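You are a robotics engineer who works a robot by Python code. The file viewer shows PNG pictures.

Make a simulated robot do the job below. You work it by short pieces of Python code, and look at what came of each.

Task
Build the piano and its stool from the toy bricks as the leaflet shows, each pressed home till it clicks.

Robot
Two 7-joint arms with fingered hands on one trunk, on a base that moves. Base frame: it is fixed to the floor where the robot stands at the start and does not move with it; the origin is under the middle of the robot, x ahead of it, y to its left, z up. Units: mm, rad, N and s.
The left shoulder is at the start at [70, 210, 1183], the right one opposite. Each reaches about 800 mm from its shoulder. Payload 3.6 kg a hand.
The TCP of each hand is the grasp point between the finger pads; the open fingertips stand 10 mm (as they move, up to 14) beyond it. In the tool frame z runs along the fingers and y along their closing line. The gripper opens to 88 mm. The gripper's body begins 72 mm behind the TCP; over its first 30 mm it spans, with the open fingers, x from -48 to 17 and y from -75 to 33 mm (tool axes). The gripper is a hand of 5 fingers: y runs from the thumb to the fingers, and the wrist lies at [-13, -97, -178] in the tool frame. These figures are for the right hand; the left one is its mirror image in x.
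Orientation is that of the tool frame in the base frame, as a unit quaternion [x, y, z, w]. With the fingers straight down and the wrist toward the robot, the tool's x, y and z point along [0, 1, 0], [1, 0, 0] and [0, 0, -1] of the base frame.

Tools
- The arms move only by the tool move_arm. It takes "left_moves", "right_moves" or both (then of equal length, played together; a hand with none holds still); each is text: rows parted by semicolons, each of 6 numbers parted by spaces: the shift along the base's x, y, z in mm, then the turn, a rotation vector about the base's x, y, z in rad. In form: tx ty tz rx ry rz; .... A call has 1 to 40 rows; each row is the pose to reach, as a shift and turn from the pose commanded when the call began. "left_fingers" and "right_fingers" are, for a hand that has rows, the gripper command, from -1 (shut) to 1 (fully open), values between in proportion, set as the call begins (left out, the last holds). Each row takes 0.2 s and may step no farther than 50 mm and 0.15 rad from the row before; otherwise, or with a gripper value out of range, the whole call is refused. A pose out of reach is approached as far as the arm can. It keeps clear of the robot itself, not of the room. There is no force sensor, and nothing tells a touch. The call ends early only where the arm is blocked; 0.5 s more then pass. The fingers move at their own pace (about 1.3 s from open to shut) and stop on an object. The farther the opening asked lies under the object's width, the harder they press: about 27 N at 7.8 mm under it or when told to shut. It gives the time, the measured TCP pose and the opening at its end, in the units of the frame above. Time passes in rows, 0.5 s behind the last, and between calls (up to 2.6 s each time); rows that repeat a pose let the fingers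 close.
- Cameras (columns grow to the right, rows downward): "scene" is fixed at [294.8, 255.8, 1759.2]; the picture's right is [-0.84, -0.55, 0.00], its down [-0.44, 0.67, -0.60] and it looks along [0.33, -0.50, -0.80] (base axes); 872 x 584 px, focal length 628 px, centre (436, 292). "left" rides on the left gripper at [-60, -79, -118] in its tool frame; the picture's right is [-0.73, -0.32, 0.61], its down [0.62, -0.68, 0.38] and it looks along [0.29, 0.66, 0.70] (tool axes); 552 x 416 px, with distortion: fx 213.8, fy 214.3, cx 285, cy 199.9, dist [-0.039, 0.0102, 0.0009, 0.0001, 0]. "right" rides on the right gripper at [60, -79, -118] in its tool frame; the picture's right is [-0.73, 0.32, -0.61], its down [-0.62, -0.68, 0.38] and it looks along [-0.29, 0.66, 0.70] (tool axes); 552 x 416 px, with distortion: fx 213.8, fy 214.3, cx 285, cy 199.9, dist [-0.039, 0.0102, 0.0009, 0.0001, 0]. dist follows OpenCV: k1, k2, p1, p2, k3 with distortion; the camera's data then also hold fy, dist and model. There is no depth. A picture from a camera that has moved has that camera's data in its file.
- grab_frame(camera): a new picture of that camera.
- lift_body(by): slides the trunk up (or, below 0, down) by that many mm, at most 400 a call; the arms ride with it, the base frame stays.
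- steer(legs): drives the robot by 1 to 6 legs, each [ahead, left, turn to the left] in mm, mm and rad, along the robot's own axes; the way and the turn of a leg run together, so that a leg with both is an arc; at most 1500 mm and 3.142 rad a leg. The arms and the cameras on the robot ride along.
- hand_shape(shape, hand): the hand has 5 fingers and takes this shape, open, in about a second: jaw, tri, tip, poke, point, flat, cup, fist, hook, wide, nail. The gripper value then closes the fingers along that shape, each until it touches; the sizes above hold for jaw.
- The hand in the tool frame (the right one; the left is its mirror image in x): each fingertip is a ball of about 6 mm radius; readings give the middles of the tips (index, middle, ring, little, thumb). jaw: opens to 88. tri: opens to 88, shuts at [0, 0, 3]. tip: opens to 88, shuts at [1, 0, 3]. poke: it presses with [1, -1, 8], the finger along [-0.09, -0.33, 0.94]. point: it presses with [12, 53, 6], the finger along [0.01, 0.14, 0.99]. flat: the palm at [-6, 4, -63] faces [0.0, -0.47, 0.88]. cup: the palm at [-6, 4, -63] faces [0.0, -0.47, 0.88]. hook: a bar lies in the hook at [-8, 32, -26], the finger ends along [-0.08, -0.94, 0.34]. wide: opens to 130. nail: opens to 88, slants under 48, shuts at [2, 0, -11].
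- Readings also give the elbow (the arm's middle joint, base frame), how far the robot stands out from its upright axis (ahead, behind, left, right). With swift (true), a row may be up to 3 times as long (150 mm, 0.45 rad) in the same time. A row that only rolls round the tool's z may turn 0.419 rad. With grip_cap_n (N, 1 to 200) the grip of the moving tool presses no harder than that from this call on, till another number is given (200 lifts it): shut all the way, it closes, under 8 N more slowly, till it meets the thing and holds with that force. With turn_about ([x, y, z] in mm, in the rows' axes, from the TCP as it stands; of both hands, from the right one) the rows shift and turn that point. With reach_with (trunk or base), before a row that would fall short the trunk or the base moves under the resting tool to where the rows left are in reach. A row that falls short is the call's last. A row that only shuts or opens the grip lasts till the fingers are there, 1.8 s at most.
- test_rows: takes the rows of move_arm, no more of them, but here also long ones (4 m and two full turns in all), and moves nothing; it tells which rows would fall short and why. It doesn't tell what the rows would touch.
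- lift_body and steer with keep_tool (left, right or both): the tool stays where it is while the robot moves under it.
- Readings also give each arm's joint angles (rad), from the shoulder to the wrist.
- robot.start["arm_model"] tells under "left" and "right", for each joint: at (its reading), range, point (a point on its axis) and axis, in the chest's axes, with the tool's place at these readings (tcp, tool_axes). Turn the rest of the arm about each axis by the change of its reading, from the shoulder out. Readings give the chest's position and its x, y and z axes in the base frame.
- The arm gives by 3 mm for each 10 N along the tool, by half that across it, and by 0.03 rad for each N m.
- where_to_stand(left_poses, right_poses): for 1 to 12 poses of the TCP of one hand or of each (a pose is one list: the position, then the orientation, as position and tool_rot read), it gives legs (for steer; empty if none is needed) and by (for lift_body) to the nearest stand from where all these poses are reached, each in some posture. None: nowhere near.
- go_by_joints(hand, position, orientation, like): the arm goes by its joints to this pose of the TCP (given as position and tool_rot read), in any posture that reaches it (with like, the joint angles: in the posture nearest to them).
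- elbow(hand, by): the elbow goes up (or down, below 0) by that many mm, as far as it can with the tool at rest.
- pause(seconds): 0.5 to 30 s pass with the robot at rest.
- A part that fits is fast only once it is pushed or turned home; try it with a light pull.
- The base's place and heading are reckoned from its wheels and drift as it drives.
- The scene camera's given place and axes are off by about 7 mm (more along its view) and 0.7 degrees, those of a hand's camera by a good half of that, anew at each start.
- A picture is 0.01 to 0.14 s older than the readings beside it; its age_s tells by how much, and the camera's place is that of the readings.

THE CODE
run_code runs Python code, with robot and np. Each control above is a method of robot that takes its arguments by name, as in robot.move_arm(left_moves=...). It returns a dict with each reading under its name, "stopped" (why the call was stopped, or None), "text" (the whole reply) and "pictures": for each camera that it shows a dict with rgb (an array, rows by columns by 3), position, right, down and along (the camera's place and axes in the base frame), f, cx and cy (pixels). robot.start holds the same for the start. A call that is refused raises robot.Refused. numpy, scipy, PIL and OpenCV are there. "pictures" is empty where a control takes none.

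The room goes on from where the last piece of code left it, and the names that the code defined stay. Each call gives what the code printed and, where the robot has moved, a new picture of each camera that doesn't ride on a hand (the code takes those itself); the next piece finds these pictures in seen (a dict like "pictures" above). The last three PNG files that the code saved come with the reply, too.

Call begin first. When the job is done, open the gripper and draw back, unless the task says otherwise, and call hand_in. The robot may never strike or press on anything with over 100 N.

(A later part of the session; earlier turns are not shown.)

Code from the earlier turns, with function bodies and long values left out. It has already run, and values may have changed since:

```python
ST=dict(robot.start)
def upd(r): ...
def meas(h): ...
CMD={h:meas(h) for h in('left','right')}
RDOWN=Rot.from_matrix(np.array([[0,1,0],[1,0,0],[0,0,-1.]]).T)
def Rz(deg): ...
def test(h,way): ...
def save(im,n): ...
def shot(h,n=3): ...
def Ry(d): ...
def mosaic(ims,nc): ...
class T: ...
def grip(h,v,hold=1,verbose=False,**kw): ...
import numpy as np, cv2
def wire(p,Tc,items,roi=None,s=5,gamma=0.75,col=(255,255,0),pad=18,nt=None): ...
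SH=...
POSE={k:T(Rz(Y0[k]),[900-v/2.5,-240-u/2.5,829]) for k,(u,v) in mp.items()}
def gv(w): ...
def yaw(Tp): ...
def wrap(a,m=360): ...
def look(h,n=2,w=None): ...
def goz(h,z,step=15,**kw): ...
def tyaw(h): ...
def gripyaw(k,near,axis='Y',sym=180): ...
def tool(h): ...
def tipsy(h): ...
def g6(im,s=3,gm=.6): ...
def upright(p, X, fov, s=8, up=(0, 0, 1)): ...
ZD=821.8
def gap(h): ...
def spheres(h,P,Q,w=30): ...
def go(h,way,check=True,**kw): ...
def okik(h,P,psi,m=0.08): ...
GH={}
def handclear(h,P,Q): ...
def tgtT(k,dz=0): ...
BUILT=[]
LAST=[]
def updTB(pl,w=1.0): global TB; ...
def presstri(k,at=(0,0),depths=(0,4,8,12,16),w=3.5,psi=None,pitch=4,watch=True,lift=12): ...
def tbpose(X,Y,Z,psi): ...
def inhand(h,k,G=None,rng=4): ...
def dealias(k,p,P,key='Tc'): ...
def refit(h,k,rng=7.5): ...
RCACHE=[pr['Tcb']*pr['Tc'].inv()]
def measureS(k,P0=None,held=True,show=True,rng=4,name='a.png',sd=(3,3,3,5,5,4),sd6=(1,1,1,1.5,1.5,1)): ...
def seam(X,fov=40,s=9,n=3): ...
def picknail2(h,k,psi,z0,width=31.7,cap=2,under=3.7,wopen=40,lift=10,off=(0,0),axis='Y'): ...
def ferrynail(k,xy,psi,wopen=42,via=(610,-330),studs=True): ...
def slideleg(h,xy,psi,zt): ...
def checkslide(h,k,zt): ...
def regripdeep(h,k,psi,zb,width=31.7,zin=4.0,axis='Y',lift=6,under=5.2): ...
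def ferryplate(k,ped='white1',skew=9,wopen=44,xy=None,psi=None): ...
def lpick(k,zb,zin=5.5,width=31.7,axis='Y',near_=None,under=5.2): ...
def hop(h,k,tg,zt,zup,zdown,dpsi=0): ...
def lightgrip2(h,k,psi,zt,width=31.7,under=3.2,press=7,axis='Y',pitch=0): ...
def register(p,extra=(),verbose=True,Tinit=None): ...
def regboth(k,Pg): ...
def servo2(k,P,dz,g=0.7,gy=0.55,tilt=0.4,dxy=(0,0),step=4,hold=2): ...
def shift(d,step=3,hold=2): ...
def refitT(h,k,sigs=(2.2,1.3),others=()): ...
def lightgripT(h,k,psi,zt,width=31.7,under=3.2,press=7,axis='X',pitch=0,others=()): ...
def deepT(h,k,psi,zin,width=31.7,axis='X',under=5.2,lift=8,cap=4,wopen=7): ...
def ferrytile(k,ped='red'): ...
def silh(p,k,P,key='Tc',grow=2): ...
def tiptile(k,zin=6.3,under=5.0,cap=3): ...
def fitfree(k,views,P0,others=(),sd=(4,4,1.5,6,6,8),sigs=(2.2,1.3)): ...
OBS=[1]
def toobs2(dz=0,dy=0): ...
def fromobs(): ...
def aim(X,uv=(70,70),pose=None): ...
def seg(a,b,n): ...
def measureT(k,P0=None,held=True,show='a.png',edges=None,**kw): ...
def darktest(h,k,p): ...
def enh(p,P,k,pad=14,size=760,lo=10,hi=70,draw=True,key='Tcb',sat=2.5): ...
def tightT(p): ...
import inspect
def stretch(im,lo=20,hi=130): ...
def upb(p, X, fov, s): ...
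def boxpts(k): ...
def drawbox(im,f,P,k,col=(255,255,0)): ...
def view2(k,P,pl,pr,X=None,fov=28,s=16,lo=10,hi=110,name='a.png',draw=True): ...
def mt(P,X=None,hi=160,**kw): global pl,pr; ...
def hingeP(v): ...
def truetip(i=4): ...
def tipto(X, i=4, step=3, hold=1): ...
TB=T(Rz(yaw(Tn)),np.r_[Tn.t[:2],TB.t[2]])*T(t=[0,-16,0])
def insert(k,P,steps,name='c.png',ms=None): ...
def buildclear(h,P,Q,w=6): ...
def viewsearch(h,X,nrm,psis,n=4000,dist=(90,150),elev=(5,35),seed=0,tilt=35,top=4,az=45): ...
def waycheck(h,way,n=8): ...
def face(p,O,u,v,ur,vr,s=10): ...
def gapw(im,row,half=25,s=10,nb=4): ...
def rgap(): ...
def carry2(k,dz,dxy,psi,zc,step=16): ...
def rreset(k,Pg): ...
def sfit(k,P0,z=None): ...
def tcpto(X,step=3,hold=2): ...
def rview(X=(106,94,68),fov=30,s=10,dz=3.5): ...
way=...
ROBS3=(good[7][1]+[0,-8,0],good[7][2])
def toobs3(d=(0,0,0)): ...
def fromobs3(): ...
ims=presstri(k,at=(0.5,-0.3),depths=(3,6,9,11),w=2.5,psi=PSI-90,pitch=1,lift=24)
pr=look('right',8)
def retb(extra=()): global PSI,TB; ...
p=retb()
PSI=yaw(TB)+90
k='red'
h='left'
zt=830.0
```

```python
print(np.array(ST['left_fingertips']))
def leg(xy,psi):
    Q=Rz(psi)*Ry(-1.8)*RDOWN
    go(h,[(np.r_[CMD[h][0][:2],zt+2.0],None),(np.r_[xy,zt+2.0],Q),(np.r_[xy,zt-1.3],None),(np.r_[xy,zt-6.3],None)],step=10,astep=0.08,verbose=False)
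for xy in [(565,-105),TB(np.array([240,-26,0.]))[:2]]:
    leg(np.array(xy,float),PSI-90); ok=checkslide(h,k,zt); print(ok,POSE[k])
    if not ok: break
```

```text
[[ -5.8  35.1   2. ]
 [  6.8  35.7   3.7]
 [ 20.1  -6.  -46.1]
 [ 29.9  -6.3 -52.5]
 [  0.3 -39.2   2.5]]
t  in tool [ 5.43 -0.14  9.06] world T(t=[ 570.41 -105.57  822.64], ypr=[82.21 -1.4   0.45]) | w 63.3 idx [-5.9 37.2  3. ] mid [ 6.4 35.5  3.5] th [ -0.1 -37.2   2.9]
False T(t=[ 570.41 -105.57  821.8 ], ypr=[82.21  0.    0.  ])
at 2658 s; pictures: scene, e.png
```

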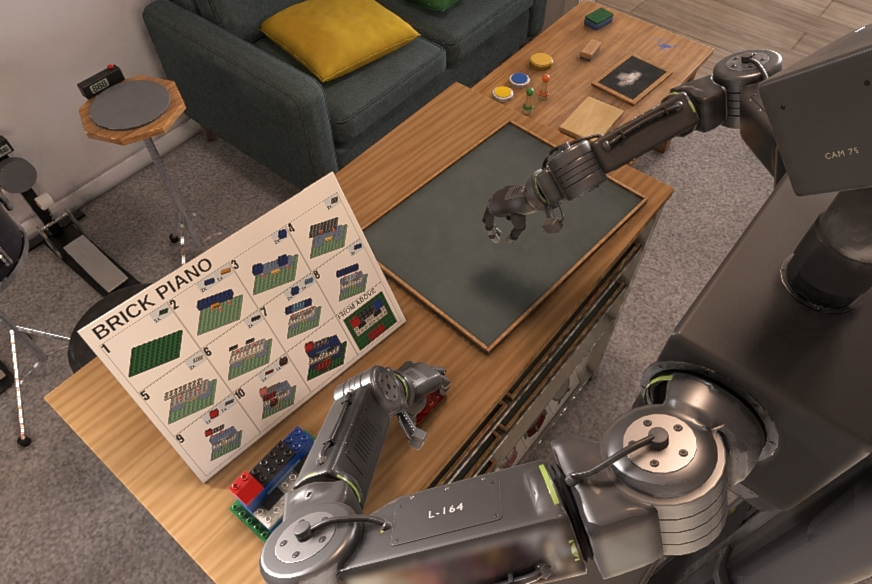

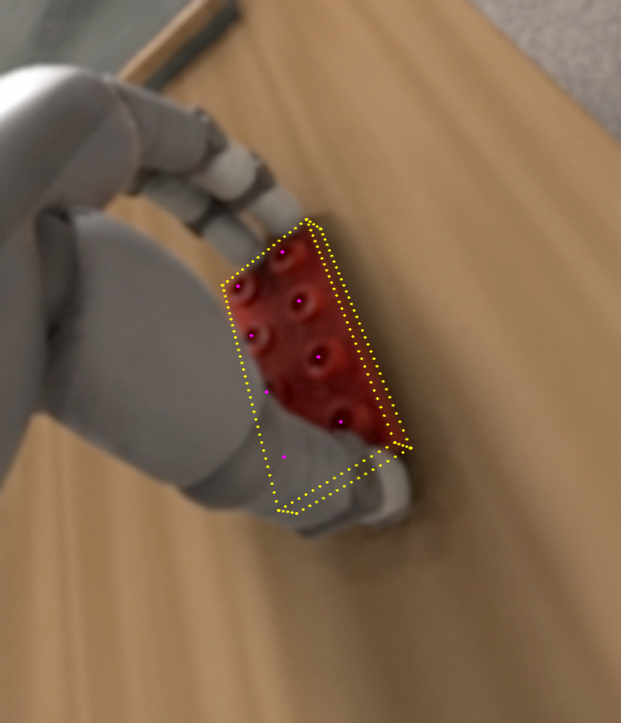

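```python
def regrip():
    grip(h,gv(76),hold=3); lightgrip2(h,k,PSI-90,zt,width=63.7,axis='X',pitch=1.8)
for X in (235,160,80):
    if not ok: regrip()
    leg(TB(np.array([X,-27,0.]))[:2],PSI-90); ok=checkslide(h,k,zt); print(ok,TB.inv()*POSE[k])
    if abs((TB.inv()*POSE[k]).t[0]-X)>8 or abs((TB.inv()*POSE[k]).t[1]+27)>8: break
```

```text
red studs [8] score [np.float32(0.41)] px 0.24 d [ 0.   -0.   -0.   -0.   -0.   -0.01]
down err [-0.12  1.57 -0.2 ]
w 60.8 idx [-6.7 37.2  3.6] mid [ 6.6 35.9  2.6] th [ -1.3 -39.1   1.6] 830.1
t  in tool [ 4.75 -0.02  8.05] world T(t=[550.52 -29.64 823.66], ypr=[80.33 -2.32 -0.36]) | w 60.9 idx [-6.7 37.2  3.6] mid [ 6.5 36.4  2.3] th [  0.2 -36.9   1.9]
False T(t=[235.23 -22.25  -6.4 ], ypr=[174.75   0.     0.  ])
red studs [7] score [np.float32(0.45)] px 0.24 d [ 0.   -0.   -0.   -0.   -0.    0.02]
down err [ 0.57 -0.21  0.7 ]
w 59.8 idx [-8.2 36.7  2.8] mid [ 7.1 34.4  2.9] th [ -1.4 -38.9   1.9] 828.5
t  in tool [ 0.66  0.71 10.09] world T(t=[552.17  44.66 821.63], ypr=[87.5  -2.   -2.42]) | w 58.5 idx [-7.4 35.7  3. ] mid [ 6.4 36.8  4. ] th [ -0.1 -37.2   2.5]
True T(t=[161.02 -26.34  -6.4 ], ypr=[-178.07    0.      0.  ])
t  in tool [-2.36 -1.1   8.39] world T(t=[555.47 126.51 823.28], ypr=[88.77 -1.67 -0.87]) | w 62.7 idx [-7.1 35.2  4. ] mid [ 6.3 37.5  3.9] th [ -0.3 -38.    3.2]
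True T(t=[ 79.17 -29.36  -6.4 ], ypr=[-176.81    0.      0.  ])
at 2686 s; pictures: scene, e.png
```

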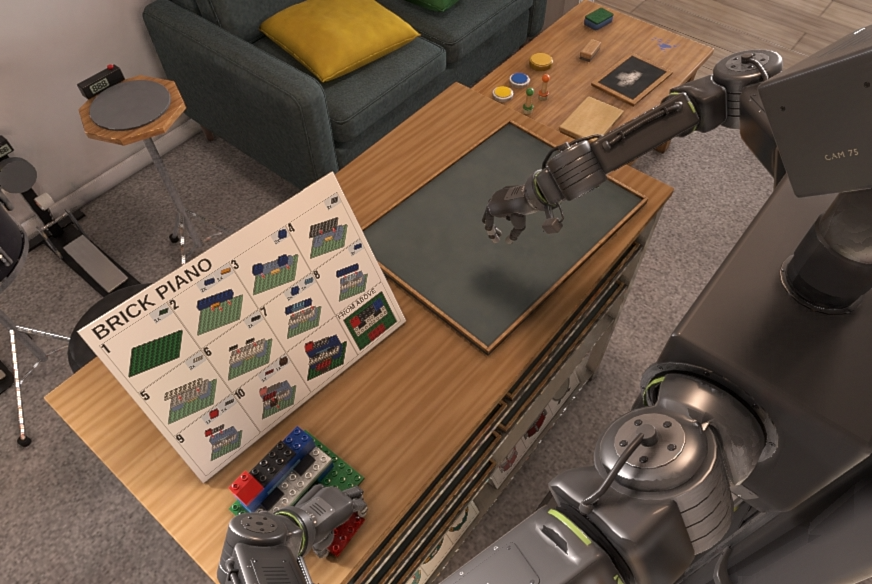

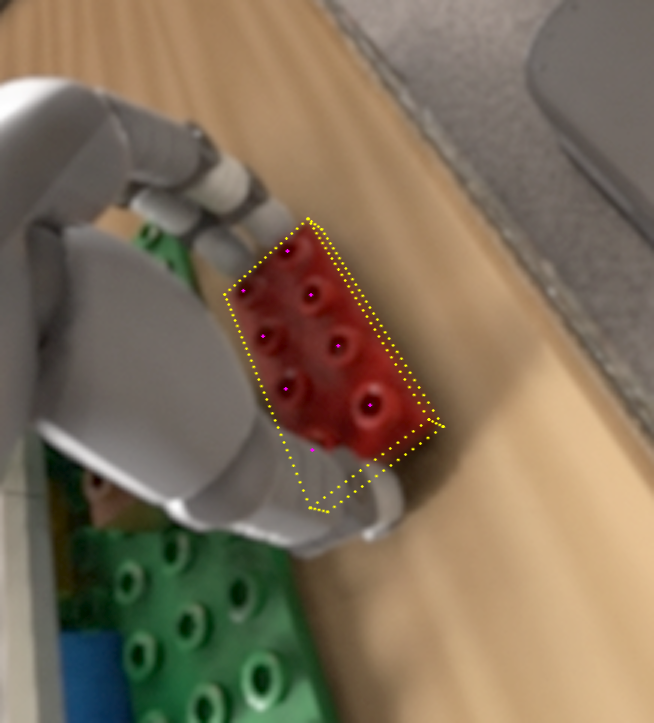

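```python
grip(h,gv(76),hold=3); goz(h,zt+24,step=8,hold=1,verbose=False); p=retb()
lightgrip2(h,k,PSI-90,zt,width=63.7,axis='X',pitch=1.8); gp=gap(h); print('gap',gp,TB.inv()*POSE[k])
P0_=CMD[h][0].copy(); dps=wrap(yaw(TB)-9-yaw(POSE[k])); Q=Rz(dps)*CMD[h][1]
tg=TB(np.array([80,16,0.]))[:2]-Q.apply(GH[h].t)[:2]; zup=zt+0.8+6.4+28.5; zdown=zt+0.8+6.4+23.6+0.6
print(dps,tg)
if 58<gp<65:
    go(h,[(np.r_[P0_[:2],zt+4],None),(np.r_[P0_[:2],zup-6],None),(np.r_[0.78*P0_[:2]+0.22*tg,zup],None),(np.r_[tg,zup],Q),(np.r_[tg,zdown],None)],step=13,astep=0.08,hold=1,verbose=False)
    print(tipsy(h),meas(h)[0]-CMD[h][0]); G,p=inhand(h,k); print(TB.inv()*tool(h)*G)
    save(wire(p,p['Tc'],[(SH[k],tool(h)*G),(SH['brown'],TB*tgtT('brown'))],s=3,gamma=.6,pad=70),'c.png')
```

```text
reg [(14, 0, 0), (12, 16, 0), (9, 16, -16)]
[590.58 203.55 828.2 ] -94.73
red studs [8] score [np.float32(0.43)] px 0.21 d [-0. -0. -0. -0. -0.  0.]
down err [ 1.14 -0.49  0.5 ]
w 59.8 idx [-7.5 35.4  2.8] mid [ 8.2 35.3  3.2] th [  0.4 -39.3   1.9] 829.4
gap 62.0 T(t=[ 80.74 -27.95  -6.4 ], ypr=[-176.49    0.      0.  ])
167.48924902990865 [600.05 123.  ]
w 60.1 idx [-6.8 36.9  3.1] mid [ 7.2 36.1  2.6] th [ -0.5 -36.6   1.6] [-0.25 -0.3  -0.1 ]
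t  in tool [ 3.99 -1.61  6.85] world T(t=[595.84 122.59 854.5 ], ypr=[-108.89   -9.6     3.21]) | w 60.1 idx [-6.8 36.9  3.1] mid [ 7.2 36.1  2.6] th [ -0.5 -36.6   1.6]
T(t=[80.25 11.92 26.3 ], ypr=[-14.16  -9.6    3.21])
at 2704 s; pictures: scene, c.png
```

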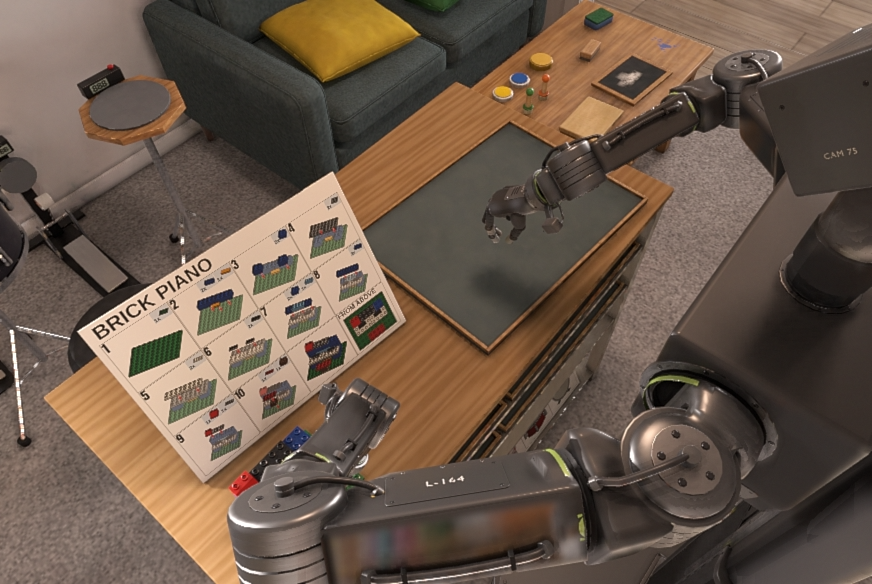

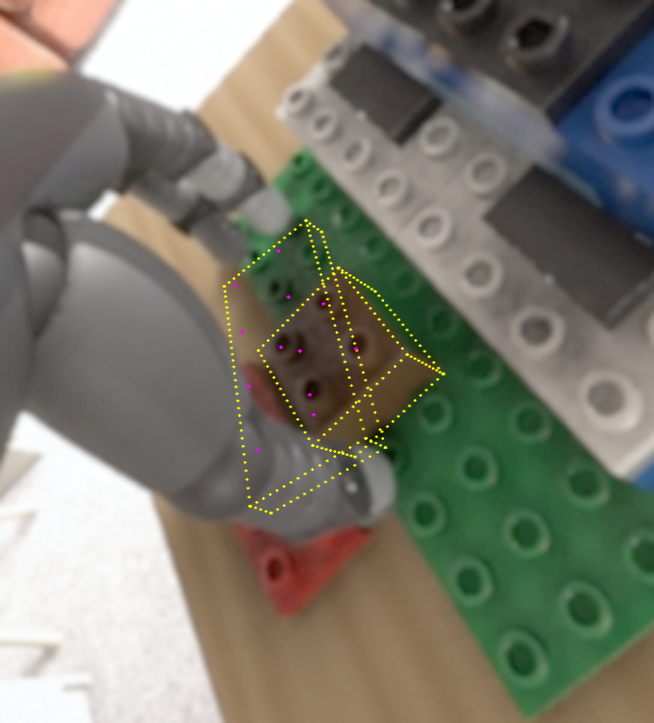

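```python
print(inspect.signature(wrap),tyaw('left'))
goz(h,965,step=12,hold=1,verbose=False)
p=look(h,3); register(p,verbose=True); save(wire(p,p['Tcb'],[(SH[n],tgtT(n)) for n in('slope','blk','b24d','white1','white2','t1','t2','brown')],roi=(150,80,552,416),s=2.6,gamma=.65),'d.png')
way=[((575,123,965),Rz(0)*RDOWN),((560,123,950),Rz(PSI-90)*RDOWN),((555,123,890),None)]; print(waycheck(h,way))
go(h,way,step=20,astep=0.12,hold=2,fingers=gv(78),verbose=False)
p=retb(); save(g6(p['rgb'],2),'e.png')
```

```text
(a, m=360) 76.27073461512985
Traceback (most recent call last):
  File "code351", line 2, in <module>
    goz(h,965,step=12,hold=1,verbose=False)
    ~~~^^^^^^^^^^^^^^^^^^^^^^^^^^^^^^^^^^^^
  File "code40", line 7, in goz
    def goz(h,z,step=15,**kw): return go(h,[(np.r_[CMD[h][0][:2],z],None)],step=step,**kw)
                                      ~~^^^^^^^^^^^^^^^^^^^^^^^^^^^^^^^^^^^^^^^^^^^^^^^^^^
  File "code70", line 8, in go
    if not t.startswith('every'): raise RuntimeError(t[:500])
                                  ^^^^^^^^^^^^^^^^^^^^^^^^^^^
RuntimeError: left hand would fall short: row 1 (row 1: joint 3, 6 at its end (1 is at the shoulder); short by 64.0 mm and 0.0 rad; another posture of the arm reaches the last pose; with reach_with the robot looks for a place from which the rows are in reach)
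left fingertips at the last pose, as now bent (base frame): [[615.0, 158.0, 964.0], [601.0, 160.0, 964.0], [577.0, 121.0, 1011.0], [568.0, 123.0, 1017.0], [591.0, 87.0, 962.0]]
at 2704 s; pictures: scene
```

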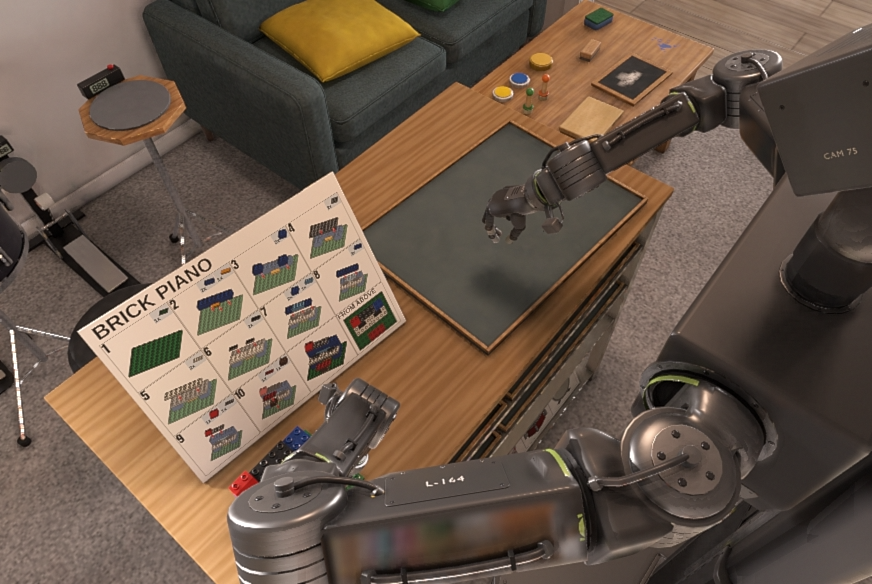

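```python
print(ST['left_joint angles'])
c0=CMD[h][0]
way=[(c0+[0,0,14],None),(c0+[-40,0,20],Rz(60)*RDOWN),((545,123,900),Rz(0)*RDOWN),((550,123,900),Rz(PSI-90)*RDOWN),((555,123,885),None)]
k='brown'; print(waycheck(h,way[:1]),waycheck(h,way)); t=test(h,way); print(t[:300]); k='red'
for P_,Q_ in [(c0+[0,0,14],CMD[h][1])]+way[1:3]:
    A,r=spheres(h,np.array(P_,float),Q_,w=62); print(np.c_[TB.inv()(A),r].round()[:6].tolist())
```

```text
[1.665, 0.927, -2.428, 1.953, 0.923, -1.429, 2.717]
[122.  32.  -2.  28. 303.] [122.  32.  -2.  28. 303.]
every row is in reach
left fingertips at the last pose, as now bent (base frame): [[545.0, 87.0, 883.0], [559.0, 87.0, 883.0], [576.0, 128.0, 931.0], [586.0, 127.0, 937.0], [558.0, 160.0, 883.0]]
[[116.0, 10.0, 46.0, 9.0], [43.0, 22.0, 48.0, 14.0], [123.0, 9.0, 71.0, 14.0], [33.0, 15.0, 74.0, 22.0], [54.0, 6.0, 103.0, 36.0], [105.0, 4.0, 101.0, 30.0]]
[[116.0, -40.0, 53.0, 9.0], [49.0, -8.0, 53.0, 14.0], [122.0, -42.0, 78.0, 14.0], [37.0, -11.0, 78.0, 22.0], [54.0, -26.0, 108.0, 36.0], [102.0, -42.0, 108.0, 30.0]]
[[87.0, -76.0, 72.0, 9.0], [81.0, -2.0, 72.0, 14.0], [88.0, -82.0, 97.0, 14.0], [72.0, 7.0, 97.0, 22.0], [68.0, -15.0, 127.0, 36.0], [78.0, -64.0, 127.0, 30.0]]
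at 2704 s; pictures: scene
```

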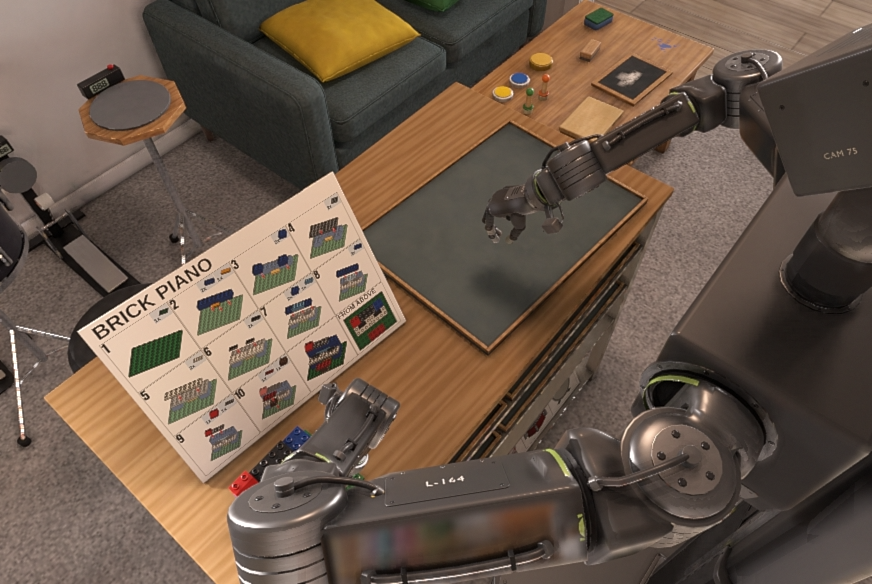

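```python
go(h,way,step=12,astep=0.1,hold=2,verbose=False); grip(h,gv(78),hold=3)
p=retb(); save(g6(p['rgb'],2),'e.png')
```

```text
reg [(20, 0, 0), (17, 16, 0), (11, 0, -16)]
[590.86 203.01 828.2 ] -94.68
at 2713 s; pictures: scene, e.png
```

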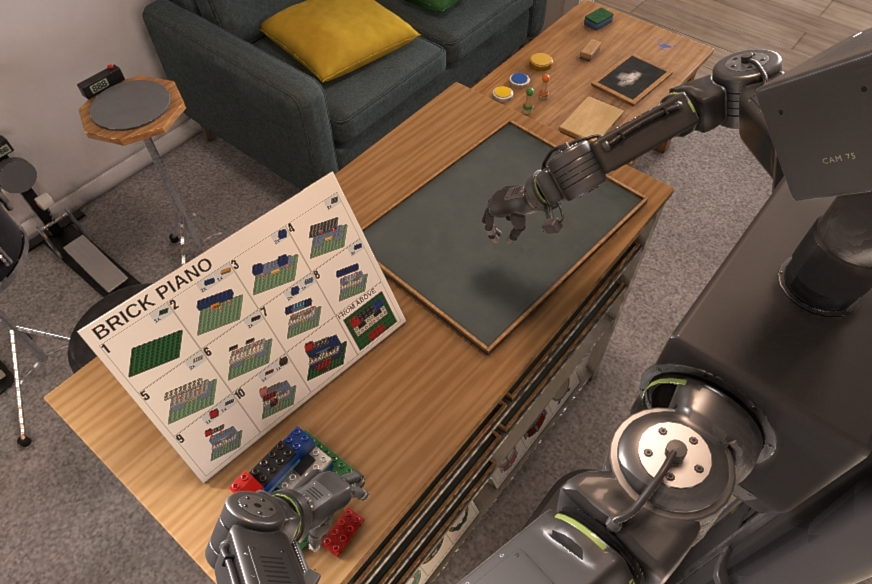

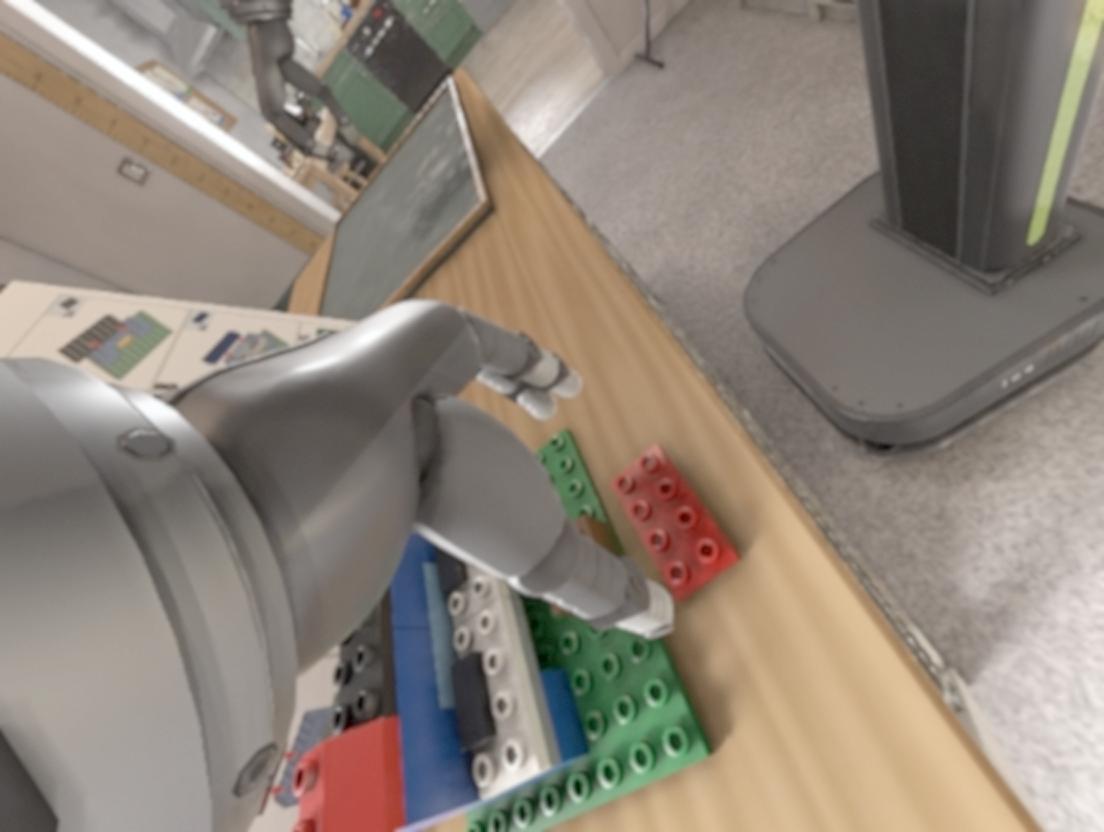

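```python
old=POSE[k]; POSE[k]=T(old.q,np.r_[old.t[:2],ZD]); p=refit(h,k); print(TB.inv()*old,TB.inv()*POSE[k])
save(wire(p,p['Tc'],[(SH[k],POSE[k])],s=3,gamma=.6,pad=50),'c.png')
y_=wrap(yaw(POSE[k])-86,180)+86; tg=TB(np.array([80,16,0.]))[:2]
way=[((580,-170,920),Rz(45)*RDOWN),(np.r_[POSE[k].t[:2]-[0,90],900],Rz(y_)*RDOWN),(np.r_[POSE[k].t[:2],870],None),(np.r_[POSE[k].t[:2],822],None),(np.r_[POSE[k].t[:2],866],None),(np.r_[tg,866],Rz(PSI+90-9)*RDOWN),(np.r_[tg,855],None)]
print(y_,test('right',way)[:400])
```

```text
red studs [8] score [np.float32(0.41)] px 0.33 d [ 0.  0.  0. -0.  0. -0.]
T(t=[ 80.2  -28.34  -6.4 ], ypr=[-176.54    0.      0.  ]) T(t=[ 81.  -28.1  -6.4], ypr=[-175.93    0.      0.  ])
89.38775341190531 right hand would fall short: row 3, 4, 5, 6, 7 (row 3: the arm would meet the robot's body; short by 68.0 mm and 0.0 rad; no clear posture reaches the last pose from here; it does with the base 71.0 mm ahead and 71.0 to the left; with reach_with the robot looks for a place from which the rows are in reach)
right fingertips at the last pose, as now bent (base frame): [[595.0, 133.0, 851.0], [609.0,
at 2713 s; pictures: scene, c.png
```

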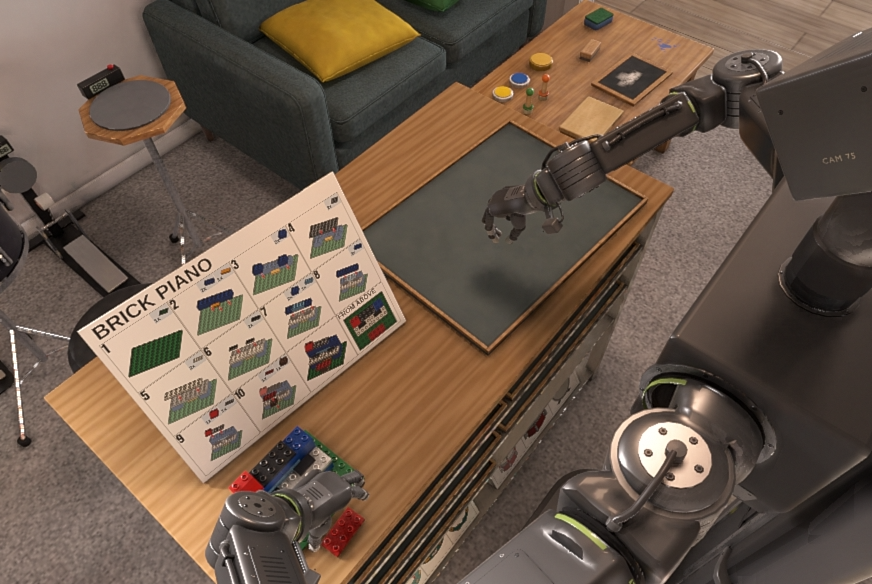

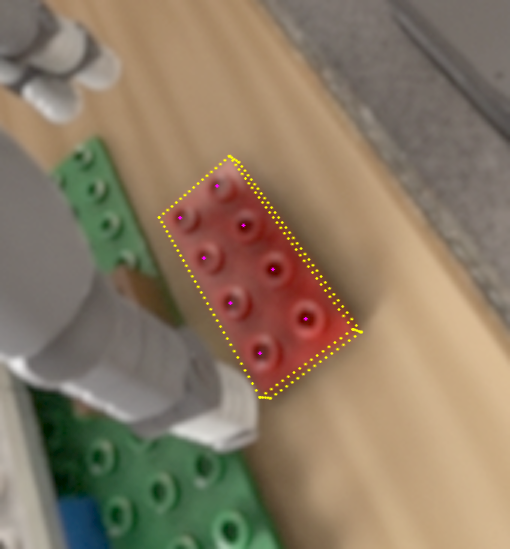

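```python
def redblob(p):
    I=p['rgb'].astype(float); m=(I[...,0]>1.9*I[...,1])&(I[...,0]>45); m[:150]=0; m[:,:230]=0; m[:,420:]=0; m[330:]=0
    ys,xs=np.nonzero(m); return np.array([len(xs),xs.mean(),ys.mean()]).round(1)
def lg3(psi,pitch,under,press,cap=4,z0=0,fast=True,up=6):
    go(h,[(np.r_[CMD[h][0][:2],max(CMD[h][0][2],zt+22)],None),(np.r_[POSE[k].t[:2],zt+22],Rz(psi)*RDOWN)],fingers=gv(77),hold=2,step=15,grip_cap_n=cap,verbose=False)
    refit(h,k); psi=gripyaw(k,psi,'X'); Q=Rz(psi)*Ry(-pitch)*RDOWN; xy=(POSE[k].t-Q.apply([0,-0.6,3]))[:2]
    go(h,[(np.r_[xy,zt+12],Q)],fingers=gv(70.7),hold=2,verbose=False)
    goz(h,zt+z0,step=4,hold=1,verbose=False); e0=meas(h)[0][2]-CMD[h][0][2]
    grip(h,gv(63.7-under),hold=4)
    if press: goz(h,zt-press,step=2.5,verbose=False)
    GH[h]=T(Q,np.r_[xy,zt+0.8]).inv()*POSE[k]
    print('e0',round(e0,1),tipsy(h),round(meas(h)[0][2],1),redblob(shot(h,1)))
def trial(n=4,up=6,**kw):
    lg3(PSI-90,**kw); goz(h,zt+up,step=8,verbose=False)
    for i in range(n):
        print('   ',round(ST.get('time',0),1) if 'time' in ST else '',redblob(shot(h,1)),tipsy(h)); grip(h,None,hold=2) if i<n-1 else None
    goz(h,zt+1,step=3,verbose=False); grip(h,gv(77),hold=3)
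print([x for x in ST.keys()][:40])
trial(pitch=0,under=3.2,press=7)
trial(pitch=1.8,under=3.2,press=7)
```

```text
['stopped', 'text', 'clock', 'left_position', 'left_tool_rot', 'left_grip_width', 'left_shape', 'left_fingertips', 'left_joint angles', 'left_elbow', 'right_position', 'right_tool_rot', 'right_grip_width', 'right_shape', 'right_fingertips', 'right_joint angles', 'right_elbow', 'trunk travel left (down, up)', 'robot x, y, heading', 'stands out', 'chest position', 'chest axes', 'pictures', 'arm_model', "left joints allow a turn about the tool's z of", "right joints allow a turn about the tool's z of", 'left hand out of reach, approached as far as the arm can']
red studs [8] score [np.float32(0.45)] px 0.22 d [ 0. -0. -0. -0.  0.  0.]
e0 -0.2 w 60.3 idx [-8.4 36.   2.8] mid [ 7.6 34.9  3.5] th [ -0.4 -39.2   1.6] 828.9 [2908.   303.2  242.2]
     [2831.   307.1  243.8] w 59.9 idx [-8.4 36.   2.8] mid [ 8.3 35.5  2.8] th [ -0.2 -37.2   2. ]
     [2827.   307.6  243.8] w 60.6 idx [-8.4 36.   2.8] mid [ 8.3 35.5  2.8] th [ -0.1 -38.3   2.8]
     [2742.  308.  244.] w 60.6 idx [-8.4 36.   2.8] mid [ 8.3 35.5  2.8] th [ -0.1 -38.3   2.8]
     [2874.   307.3  244.1] w 60.6 idx [-8.4 36.   2.8] mid [ 8.3 35.5  2.8] th [ -0.1 -38.3   2.8]
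red studs [8] score [np.float32(0.46)] px 0.3 d [-0. -0. -0. -0.  0. -0.]
e0 -0.1 w 60.9 idx [-6.5 35.3  2.5] mid [ 7.6 36.1  2.9] th [ -0.1 -39.4   2.5] 829.3 [2672.   304.6  241.3]
     [2623.   308.4  243.5] w 61.5 idx [-7.9 35.8  3.1] mid [ 7.  35.7  2.3] th [  0.8 -37.7   2.3]
     [2834.   307.4  243.2] w 60.0 idx [-6.9 36.3  3.7] mid [ 7.4 36.2  2.9] th [  0.8 -37.7   2.3]
     [2759.   307.7  243.3] w 60.0 idx [-6.9 36.3  3.7] mid [ 7.4 36.2  2.9] th [  0.8 -37.7   2.3]
     [2789.   307.6  243.2] w 60.0 idx [-6.9 36.3  3.7] mid [ 7.4 36.2  2.9] th [  0.8 -37.7   2.3]
at 2736 s; pictures: scene
```

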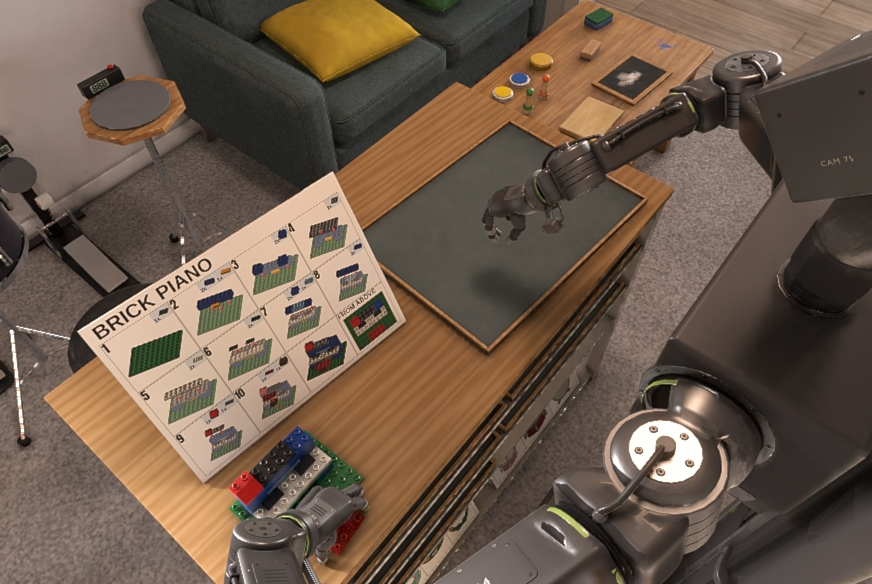

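```python
def trial(n=3,up=7,**kw):
    print(kw); lg3(PSI-90,**kw); b0=redblob(shot(h,1)); goz(h,zt+up,step=8,verbose=False); t0=ST['clock']; out=[]
    for i in range(n):
        b=redblob(shot(h,1)); out.append((round(ST['clock']-t0,1),round(b[1]-b0[1],1),round(b[2]-b0[2],1)))
        if b[1]-b0[1]>4: break
        if i<n-1: grip(h,None,hold=2)
    print('   ',out,tipsy(h))
    goz(h,zt+1,step=3,verbose=False); grip(h,gv(77),hold=3)
trial(pitch=1.0,under=5.0,press=7)
trial(pitch=1.0,under=5.0,press=0,z0=-1)
trial(pitch=1.0,under=7.0,press=4,cap=3)
```

```text
{'pitch': 1.0, 'under': 5.0, 'press': 7}
red studs [8] score [np.float32(0.45)] px 0.23 d [ 0.  0.  0. -0.  0.  0.]
e0 0.0 w 61.1 idx [-6.8 33.9  3.8] mid [ 7.1 33.7  2.2] th [  0.1 -39.    4. ] 829.3 [2488.   305.7  241.3]
    [(0.0, np.float64(3.4), np.float64(-0.6)), (0.9, np.float64(4.4), np.float64(0.6))] w 58.0 idx [-6.6 32.7  2.3] mid [ 8.2 32.2  4.4] th [  0.2 -38.2   2.3]
{'pitch': 1.0, 'under': 5.0, 'press': 0, 'z0': -1}
red studs [8] score [np.float32(0.46)] px 0.32 d [ 0.   -0.    0.   -0.    0.    0.01]
e0 1.1 w 59.9 idx [-7.  35.9  3.2] mid [ 8.3 36.3  3. ] th [ -0.4 -38.1   1.6] 830.2 [2637.   304.1  241.5]
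    [(0.0, np.float64(1.8), np.float64(-0.4)), (1.2, np.float64(2.5), np.float64(0.2)), (1.9, np.float64(2.2), np.float64(0.5))] w 57.7 idx [-8.1 35.   3.7] mid [ 7.2 33.9  3.8] th [ -0.4 -36.5   2.4]
{'pitch': 1.0, 'under': 7.0, 'press': 4, 'cap': 3}
red studs [8] score [np.float32(0.45)] px 0.26 d [ 0.  0. -0. -0.  0.  0.]
e0 -1.4 w 59.4 idx [-7.1 34.9  3.6] mid [ 6.4 34.4  3.5] th [  0.  -39.2   2.4] 829.9 [2402.   305.   241.1]
    [(0.0, np.float64(4.4), np.float64(1.7))] w 54.8 idx [-7.8 32.8  3.2] mid [ 8.4 31.1  3.4] th [  0.8 -33.    3.5]
at 2766 s; pictures: scene
```

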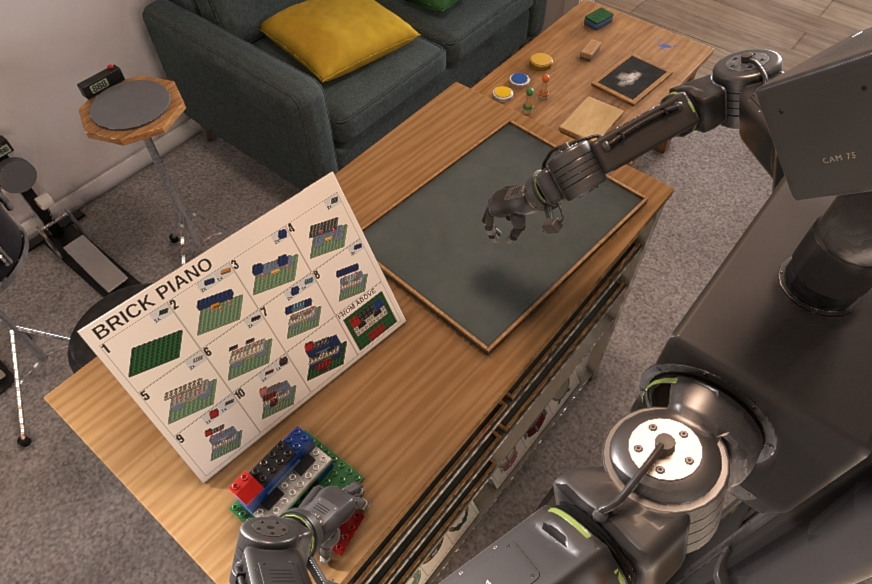

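```python
goz(h,zt+24,step=8,verbose=False); p=refit(h,k); print(TB.inv()*POSE[k])
Tn=aim(TB(np.array([85,-22,2.])),uv=(95,110),pose=(ROBS3[0]+[-10,-12,-8],ROBS3[1]))
way=[((610,-170,930),Rz(20)*RDOWN),(Tn.t+[0,-45,25],Tn.q),(Tn.t,Tn.q)]; print(waycheck('right',way),test('right',way)[:200])
```

```text
red studs [7] score [np.float32(0.5)] px 0.18 d [-0.    0.01 -0.   -0.    0.    0.01]
T(t=[ 83.23 -28.09  -6.4 ], ypr=[-169.89    0.      0.  ])
turn 9.787746480208142 to [617.04  -3.25 885.08] leaflet/table (107, 25) hands 45 ik [ 1.05 -0.17 -2.03  1.38 -0.48 -1.12  1.61]
[64. 25. 46. 49. 45.] every row is in reach
right fingertips at the last pose, as now bent (base frame): [[621.0, 9.0, 887.0], [627.0, -2.0, 892.0], [592.0, -31.0, 920.0], [593.0, -41.0, 927.0], [612.0, -9.0, 877.0]]
at 2767 s; pictures: scene
```

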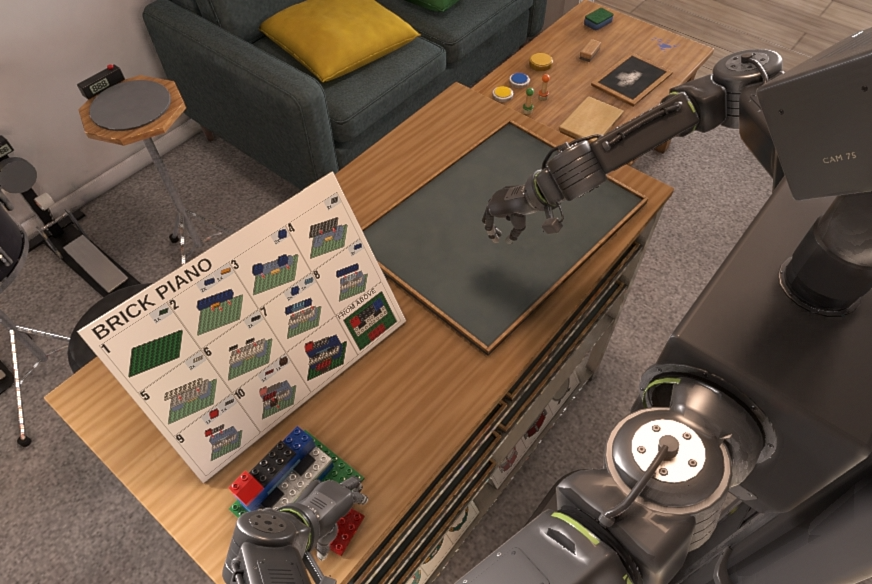

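```python
go('right',way,step=30,hold=2,fingers=gv(8),verbose=False); OBS[0]=3; ROBS4=(Tn.t,Tn.q); RCACHE[:]=[]
def rv(): return g6(upright(look('right',2),POSE[k].t+[0,0,9],52,5.5),1)
def trial(n=2,up=7,name='e.png',**kw):
    print(kw); lg3(PSI-90,**kw); b0=redblob(shot(h,1)); ims=[rv()]; goz(h,zt+up,step=8,verbose=False); t0=ST['clock']; out=[]
    for i in range(n):
        b=redblob(shot(h,1)); ims.append(rv()); out.append((round(ST['clock']-t0,1),float(round(b[1]-b0[1],1)),float(round(b[2]-b0[2],1))))
        if i<n-1: grip(h,None,hold=5)
    print('   ',out,tipsy(h))
    goz(h,zt+1,step=3,verbose=False); grip(h,gv(77),hold=3); return ims
ims=trial(pitch=1.0,under=5.0,press=0,z0=-1); ims+=trial(pitch=-0.5,under=5.0,press=0,z0=-1.5); save(mosaic(ims,3),'e.png')
```

```text
{'pitch': 1.0, 'under': 5.0, 'press': 0, 'z0': -1}
red studs [8] score [np.float32(0.47)] px 0.2 d [-0.  0. -0. -0. -0. -0.]
e0 0.9 w 62.3 idx [-6.5 37.   4.2] mid [ 8.5 36.   3.7] th [  0.3 -37.2   3.3] 830.4 [2604.   303.   239.9]
    [(0.0, 1.0, 0.3), (1.6, 2.2, 3.8)] w 62.9 idx [-6.8 36.1  3.7] mid [ 7.  36.1  4.3] th [  0.1 -36.2   2.7]
{'pitch': -0.5, 'under': 5.0, 'press': 0, 'z0': -1.5}
red studs [8] score [np.float32(0.48)] px 0.23 d [-0.    0.    0.   -0.    0.    0.01]
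e0 0.7 w 60.1 idx [-6.6 36.3  2.8] mid [ 7.  37.   2.7] th [  0. -35.   3.] 829.2 [2401.   303.7  237.7]
    [(0.0, 6.1, 5.1), (1.4, 6.0, 6.1)] w 57.7 idx [-6.8 35.2  3.3] mid [ 6.7 35.   3.9] th [ -0.3 -35.7   2.6]
at 2791 s; pictures: scene, e.png
```

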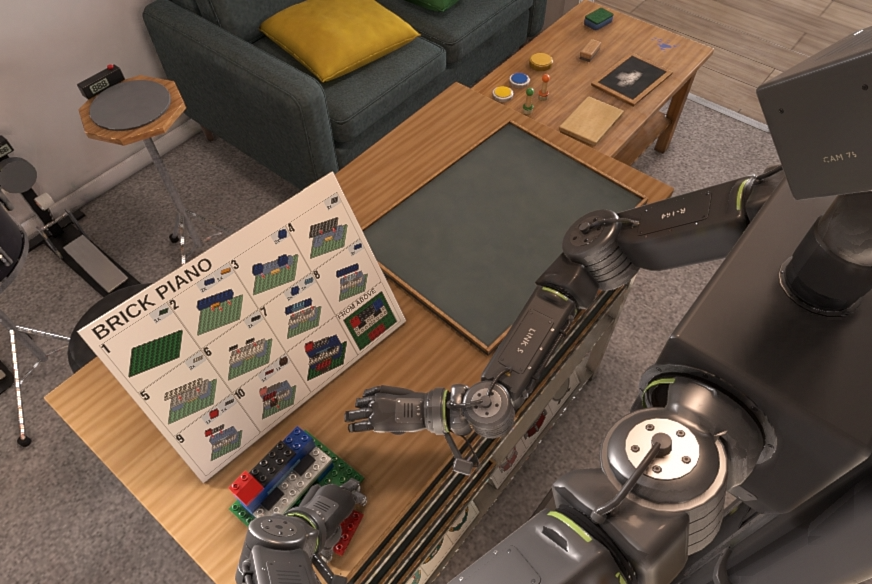

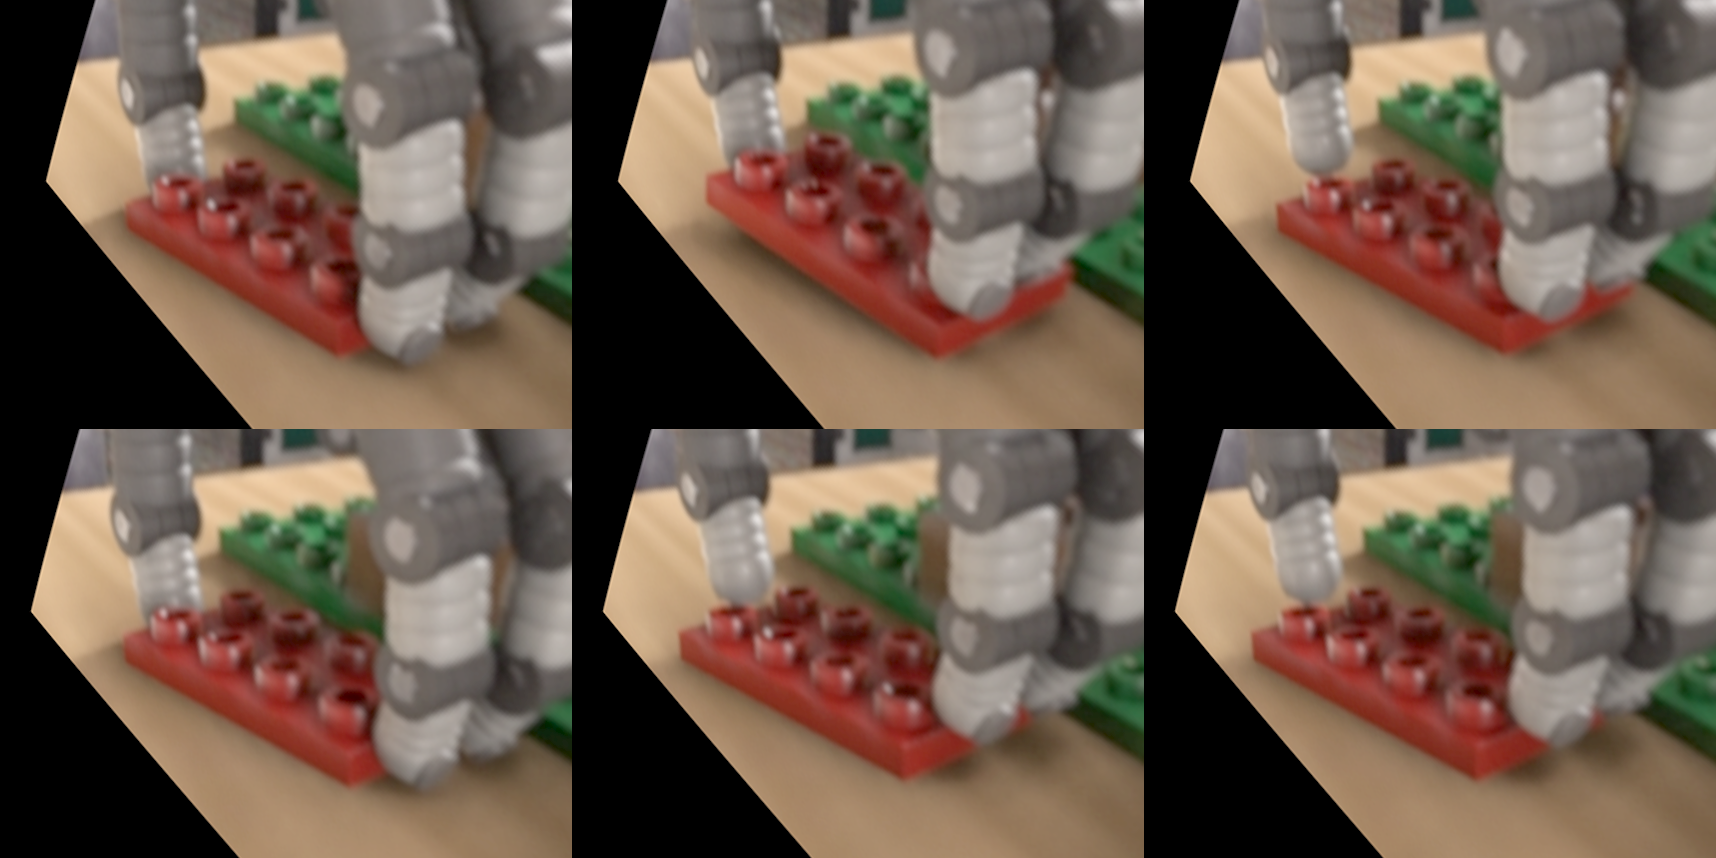

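```python
goz(h,zt+24,step=8,verbose=False); p=refit(h,k); print(TB.inv()*POSE[k])
Pn=ROBS4[0]+[22,-135,0]; way=[(ROBS4[0]+[0,-60,5],None),(Pn,None)]
print(waycheck('right',way),test('right',way)[:100])
go('right',way,step=25,hold=1,verbose=False)
print(handclear('left',*tbpose(215,-30,2,PSI-90)),handclear('left',*tbpose(211,10,2,PSI-90)),handclear('left',*tbpose(177,10,10,PSI)))
def slide(X,Y,psi=None):
    psi=PSI-90 if psi is None else psi; xy=TB(np.array([X,Y,0.]))[:2]; Q=Rz(psi)*Ry(-0.5)*RDOWN
    go(h,[(np.r_[CMD[h][0][:2],zt+0.8],None),(np.r_[xy,zt+0.8],Q),(np.r_[xy,zt-1],None)],step=8,astep=0.06,verbose=False)
    G,p=inhand(h,k); Pn=tool(h)*G; Pn,ch=dealias(k,p,Pn); POSE[k]=T(Rz(yaw(Pn)),np.r_[Pn.t[:2],ZD]); print(TB.inv()*POSE[k]); return not ch and abs(G.t[0])<3 and abs(G.t[1])<3
lg3(PSI-90,pitch=0.5,under=5,press=0,z0=-1)
ok=slide(145,-30)
if not ok: grip(h,gv(77),hold=3); lg3(PSI-90,pitch=0.5,under=5,press=0,z0=-1)
ok=slide(214,-28)
save(mosaic([rv(),g6(look(h)['rgb'],1)],2),'e.png')
```

```text
red studs [8] score [np.float32(0.46)] px 0.17 d [-0. -0.  0.  0.  0.  0.]
T(t=[ 83.77 -27.84  -6.4 ], ypr=[-166.65    0.      0.  ])
[65. 25. 54. 49. 50.] every row is in reach
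right fingertips at the last pose, as now bent (base frame): [[643.0, -126.0, 
68 55 94
red studs [8] score [np.float32(0.49)] px 0.24 d [-0. -0. -0. -0. -0. -0.]
e0 1.2 w 62.3 idx [-7.1 36.3  4.2] mid [ 7.1 37.8  3. ] th [ -0.6 -36.5   2.5] 830.2 [2694.   302.3  240. ]
t  in tool [ 1.   -0.06  8.09] world T(t=[550.12  60.85 820.91], ypr=[85.88 -0.22 -1.35]) | w 59.2 idx [-6.8 35.6  3. ] mid [ 6.8 35.6  2.6] th [  0.5 -37.5   2.2]
T(t=[145.01 -29.    -6.4 ], ypr=[-179.44    0.      0.  ])
t  in tool [ 0.56 -1.07  6.81] world T(t=[546.12  -7.03 822.18], ypr=[86.   -1.19 -2.08]) | w 59.2 idx [-6.8 35.6  3. ] mid [ 6.8 35.6  2.6] th [  0.5 -37.5   2.2]
T(t=[212.99 -27.44  -6.4 ], ypr=[-179.31    0.      0.  ])
at 2805 s; pictures: scene, e.png
```

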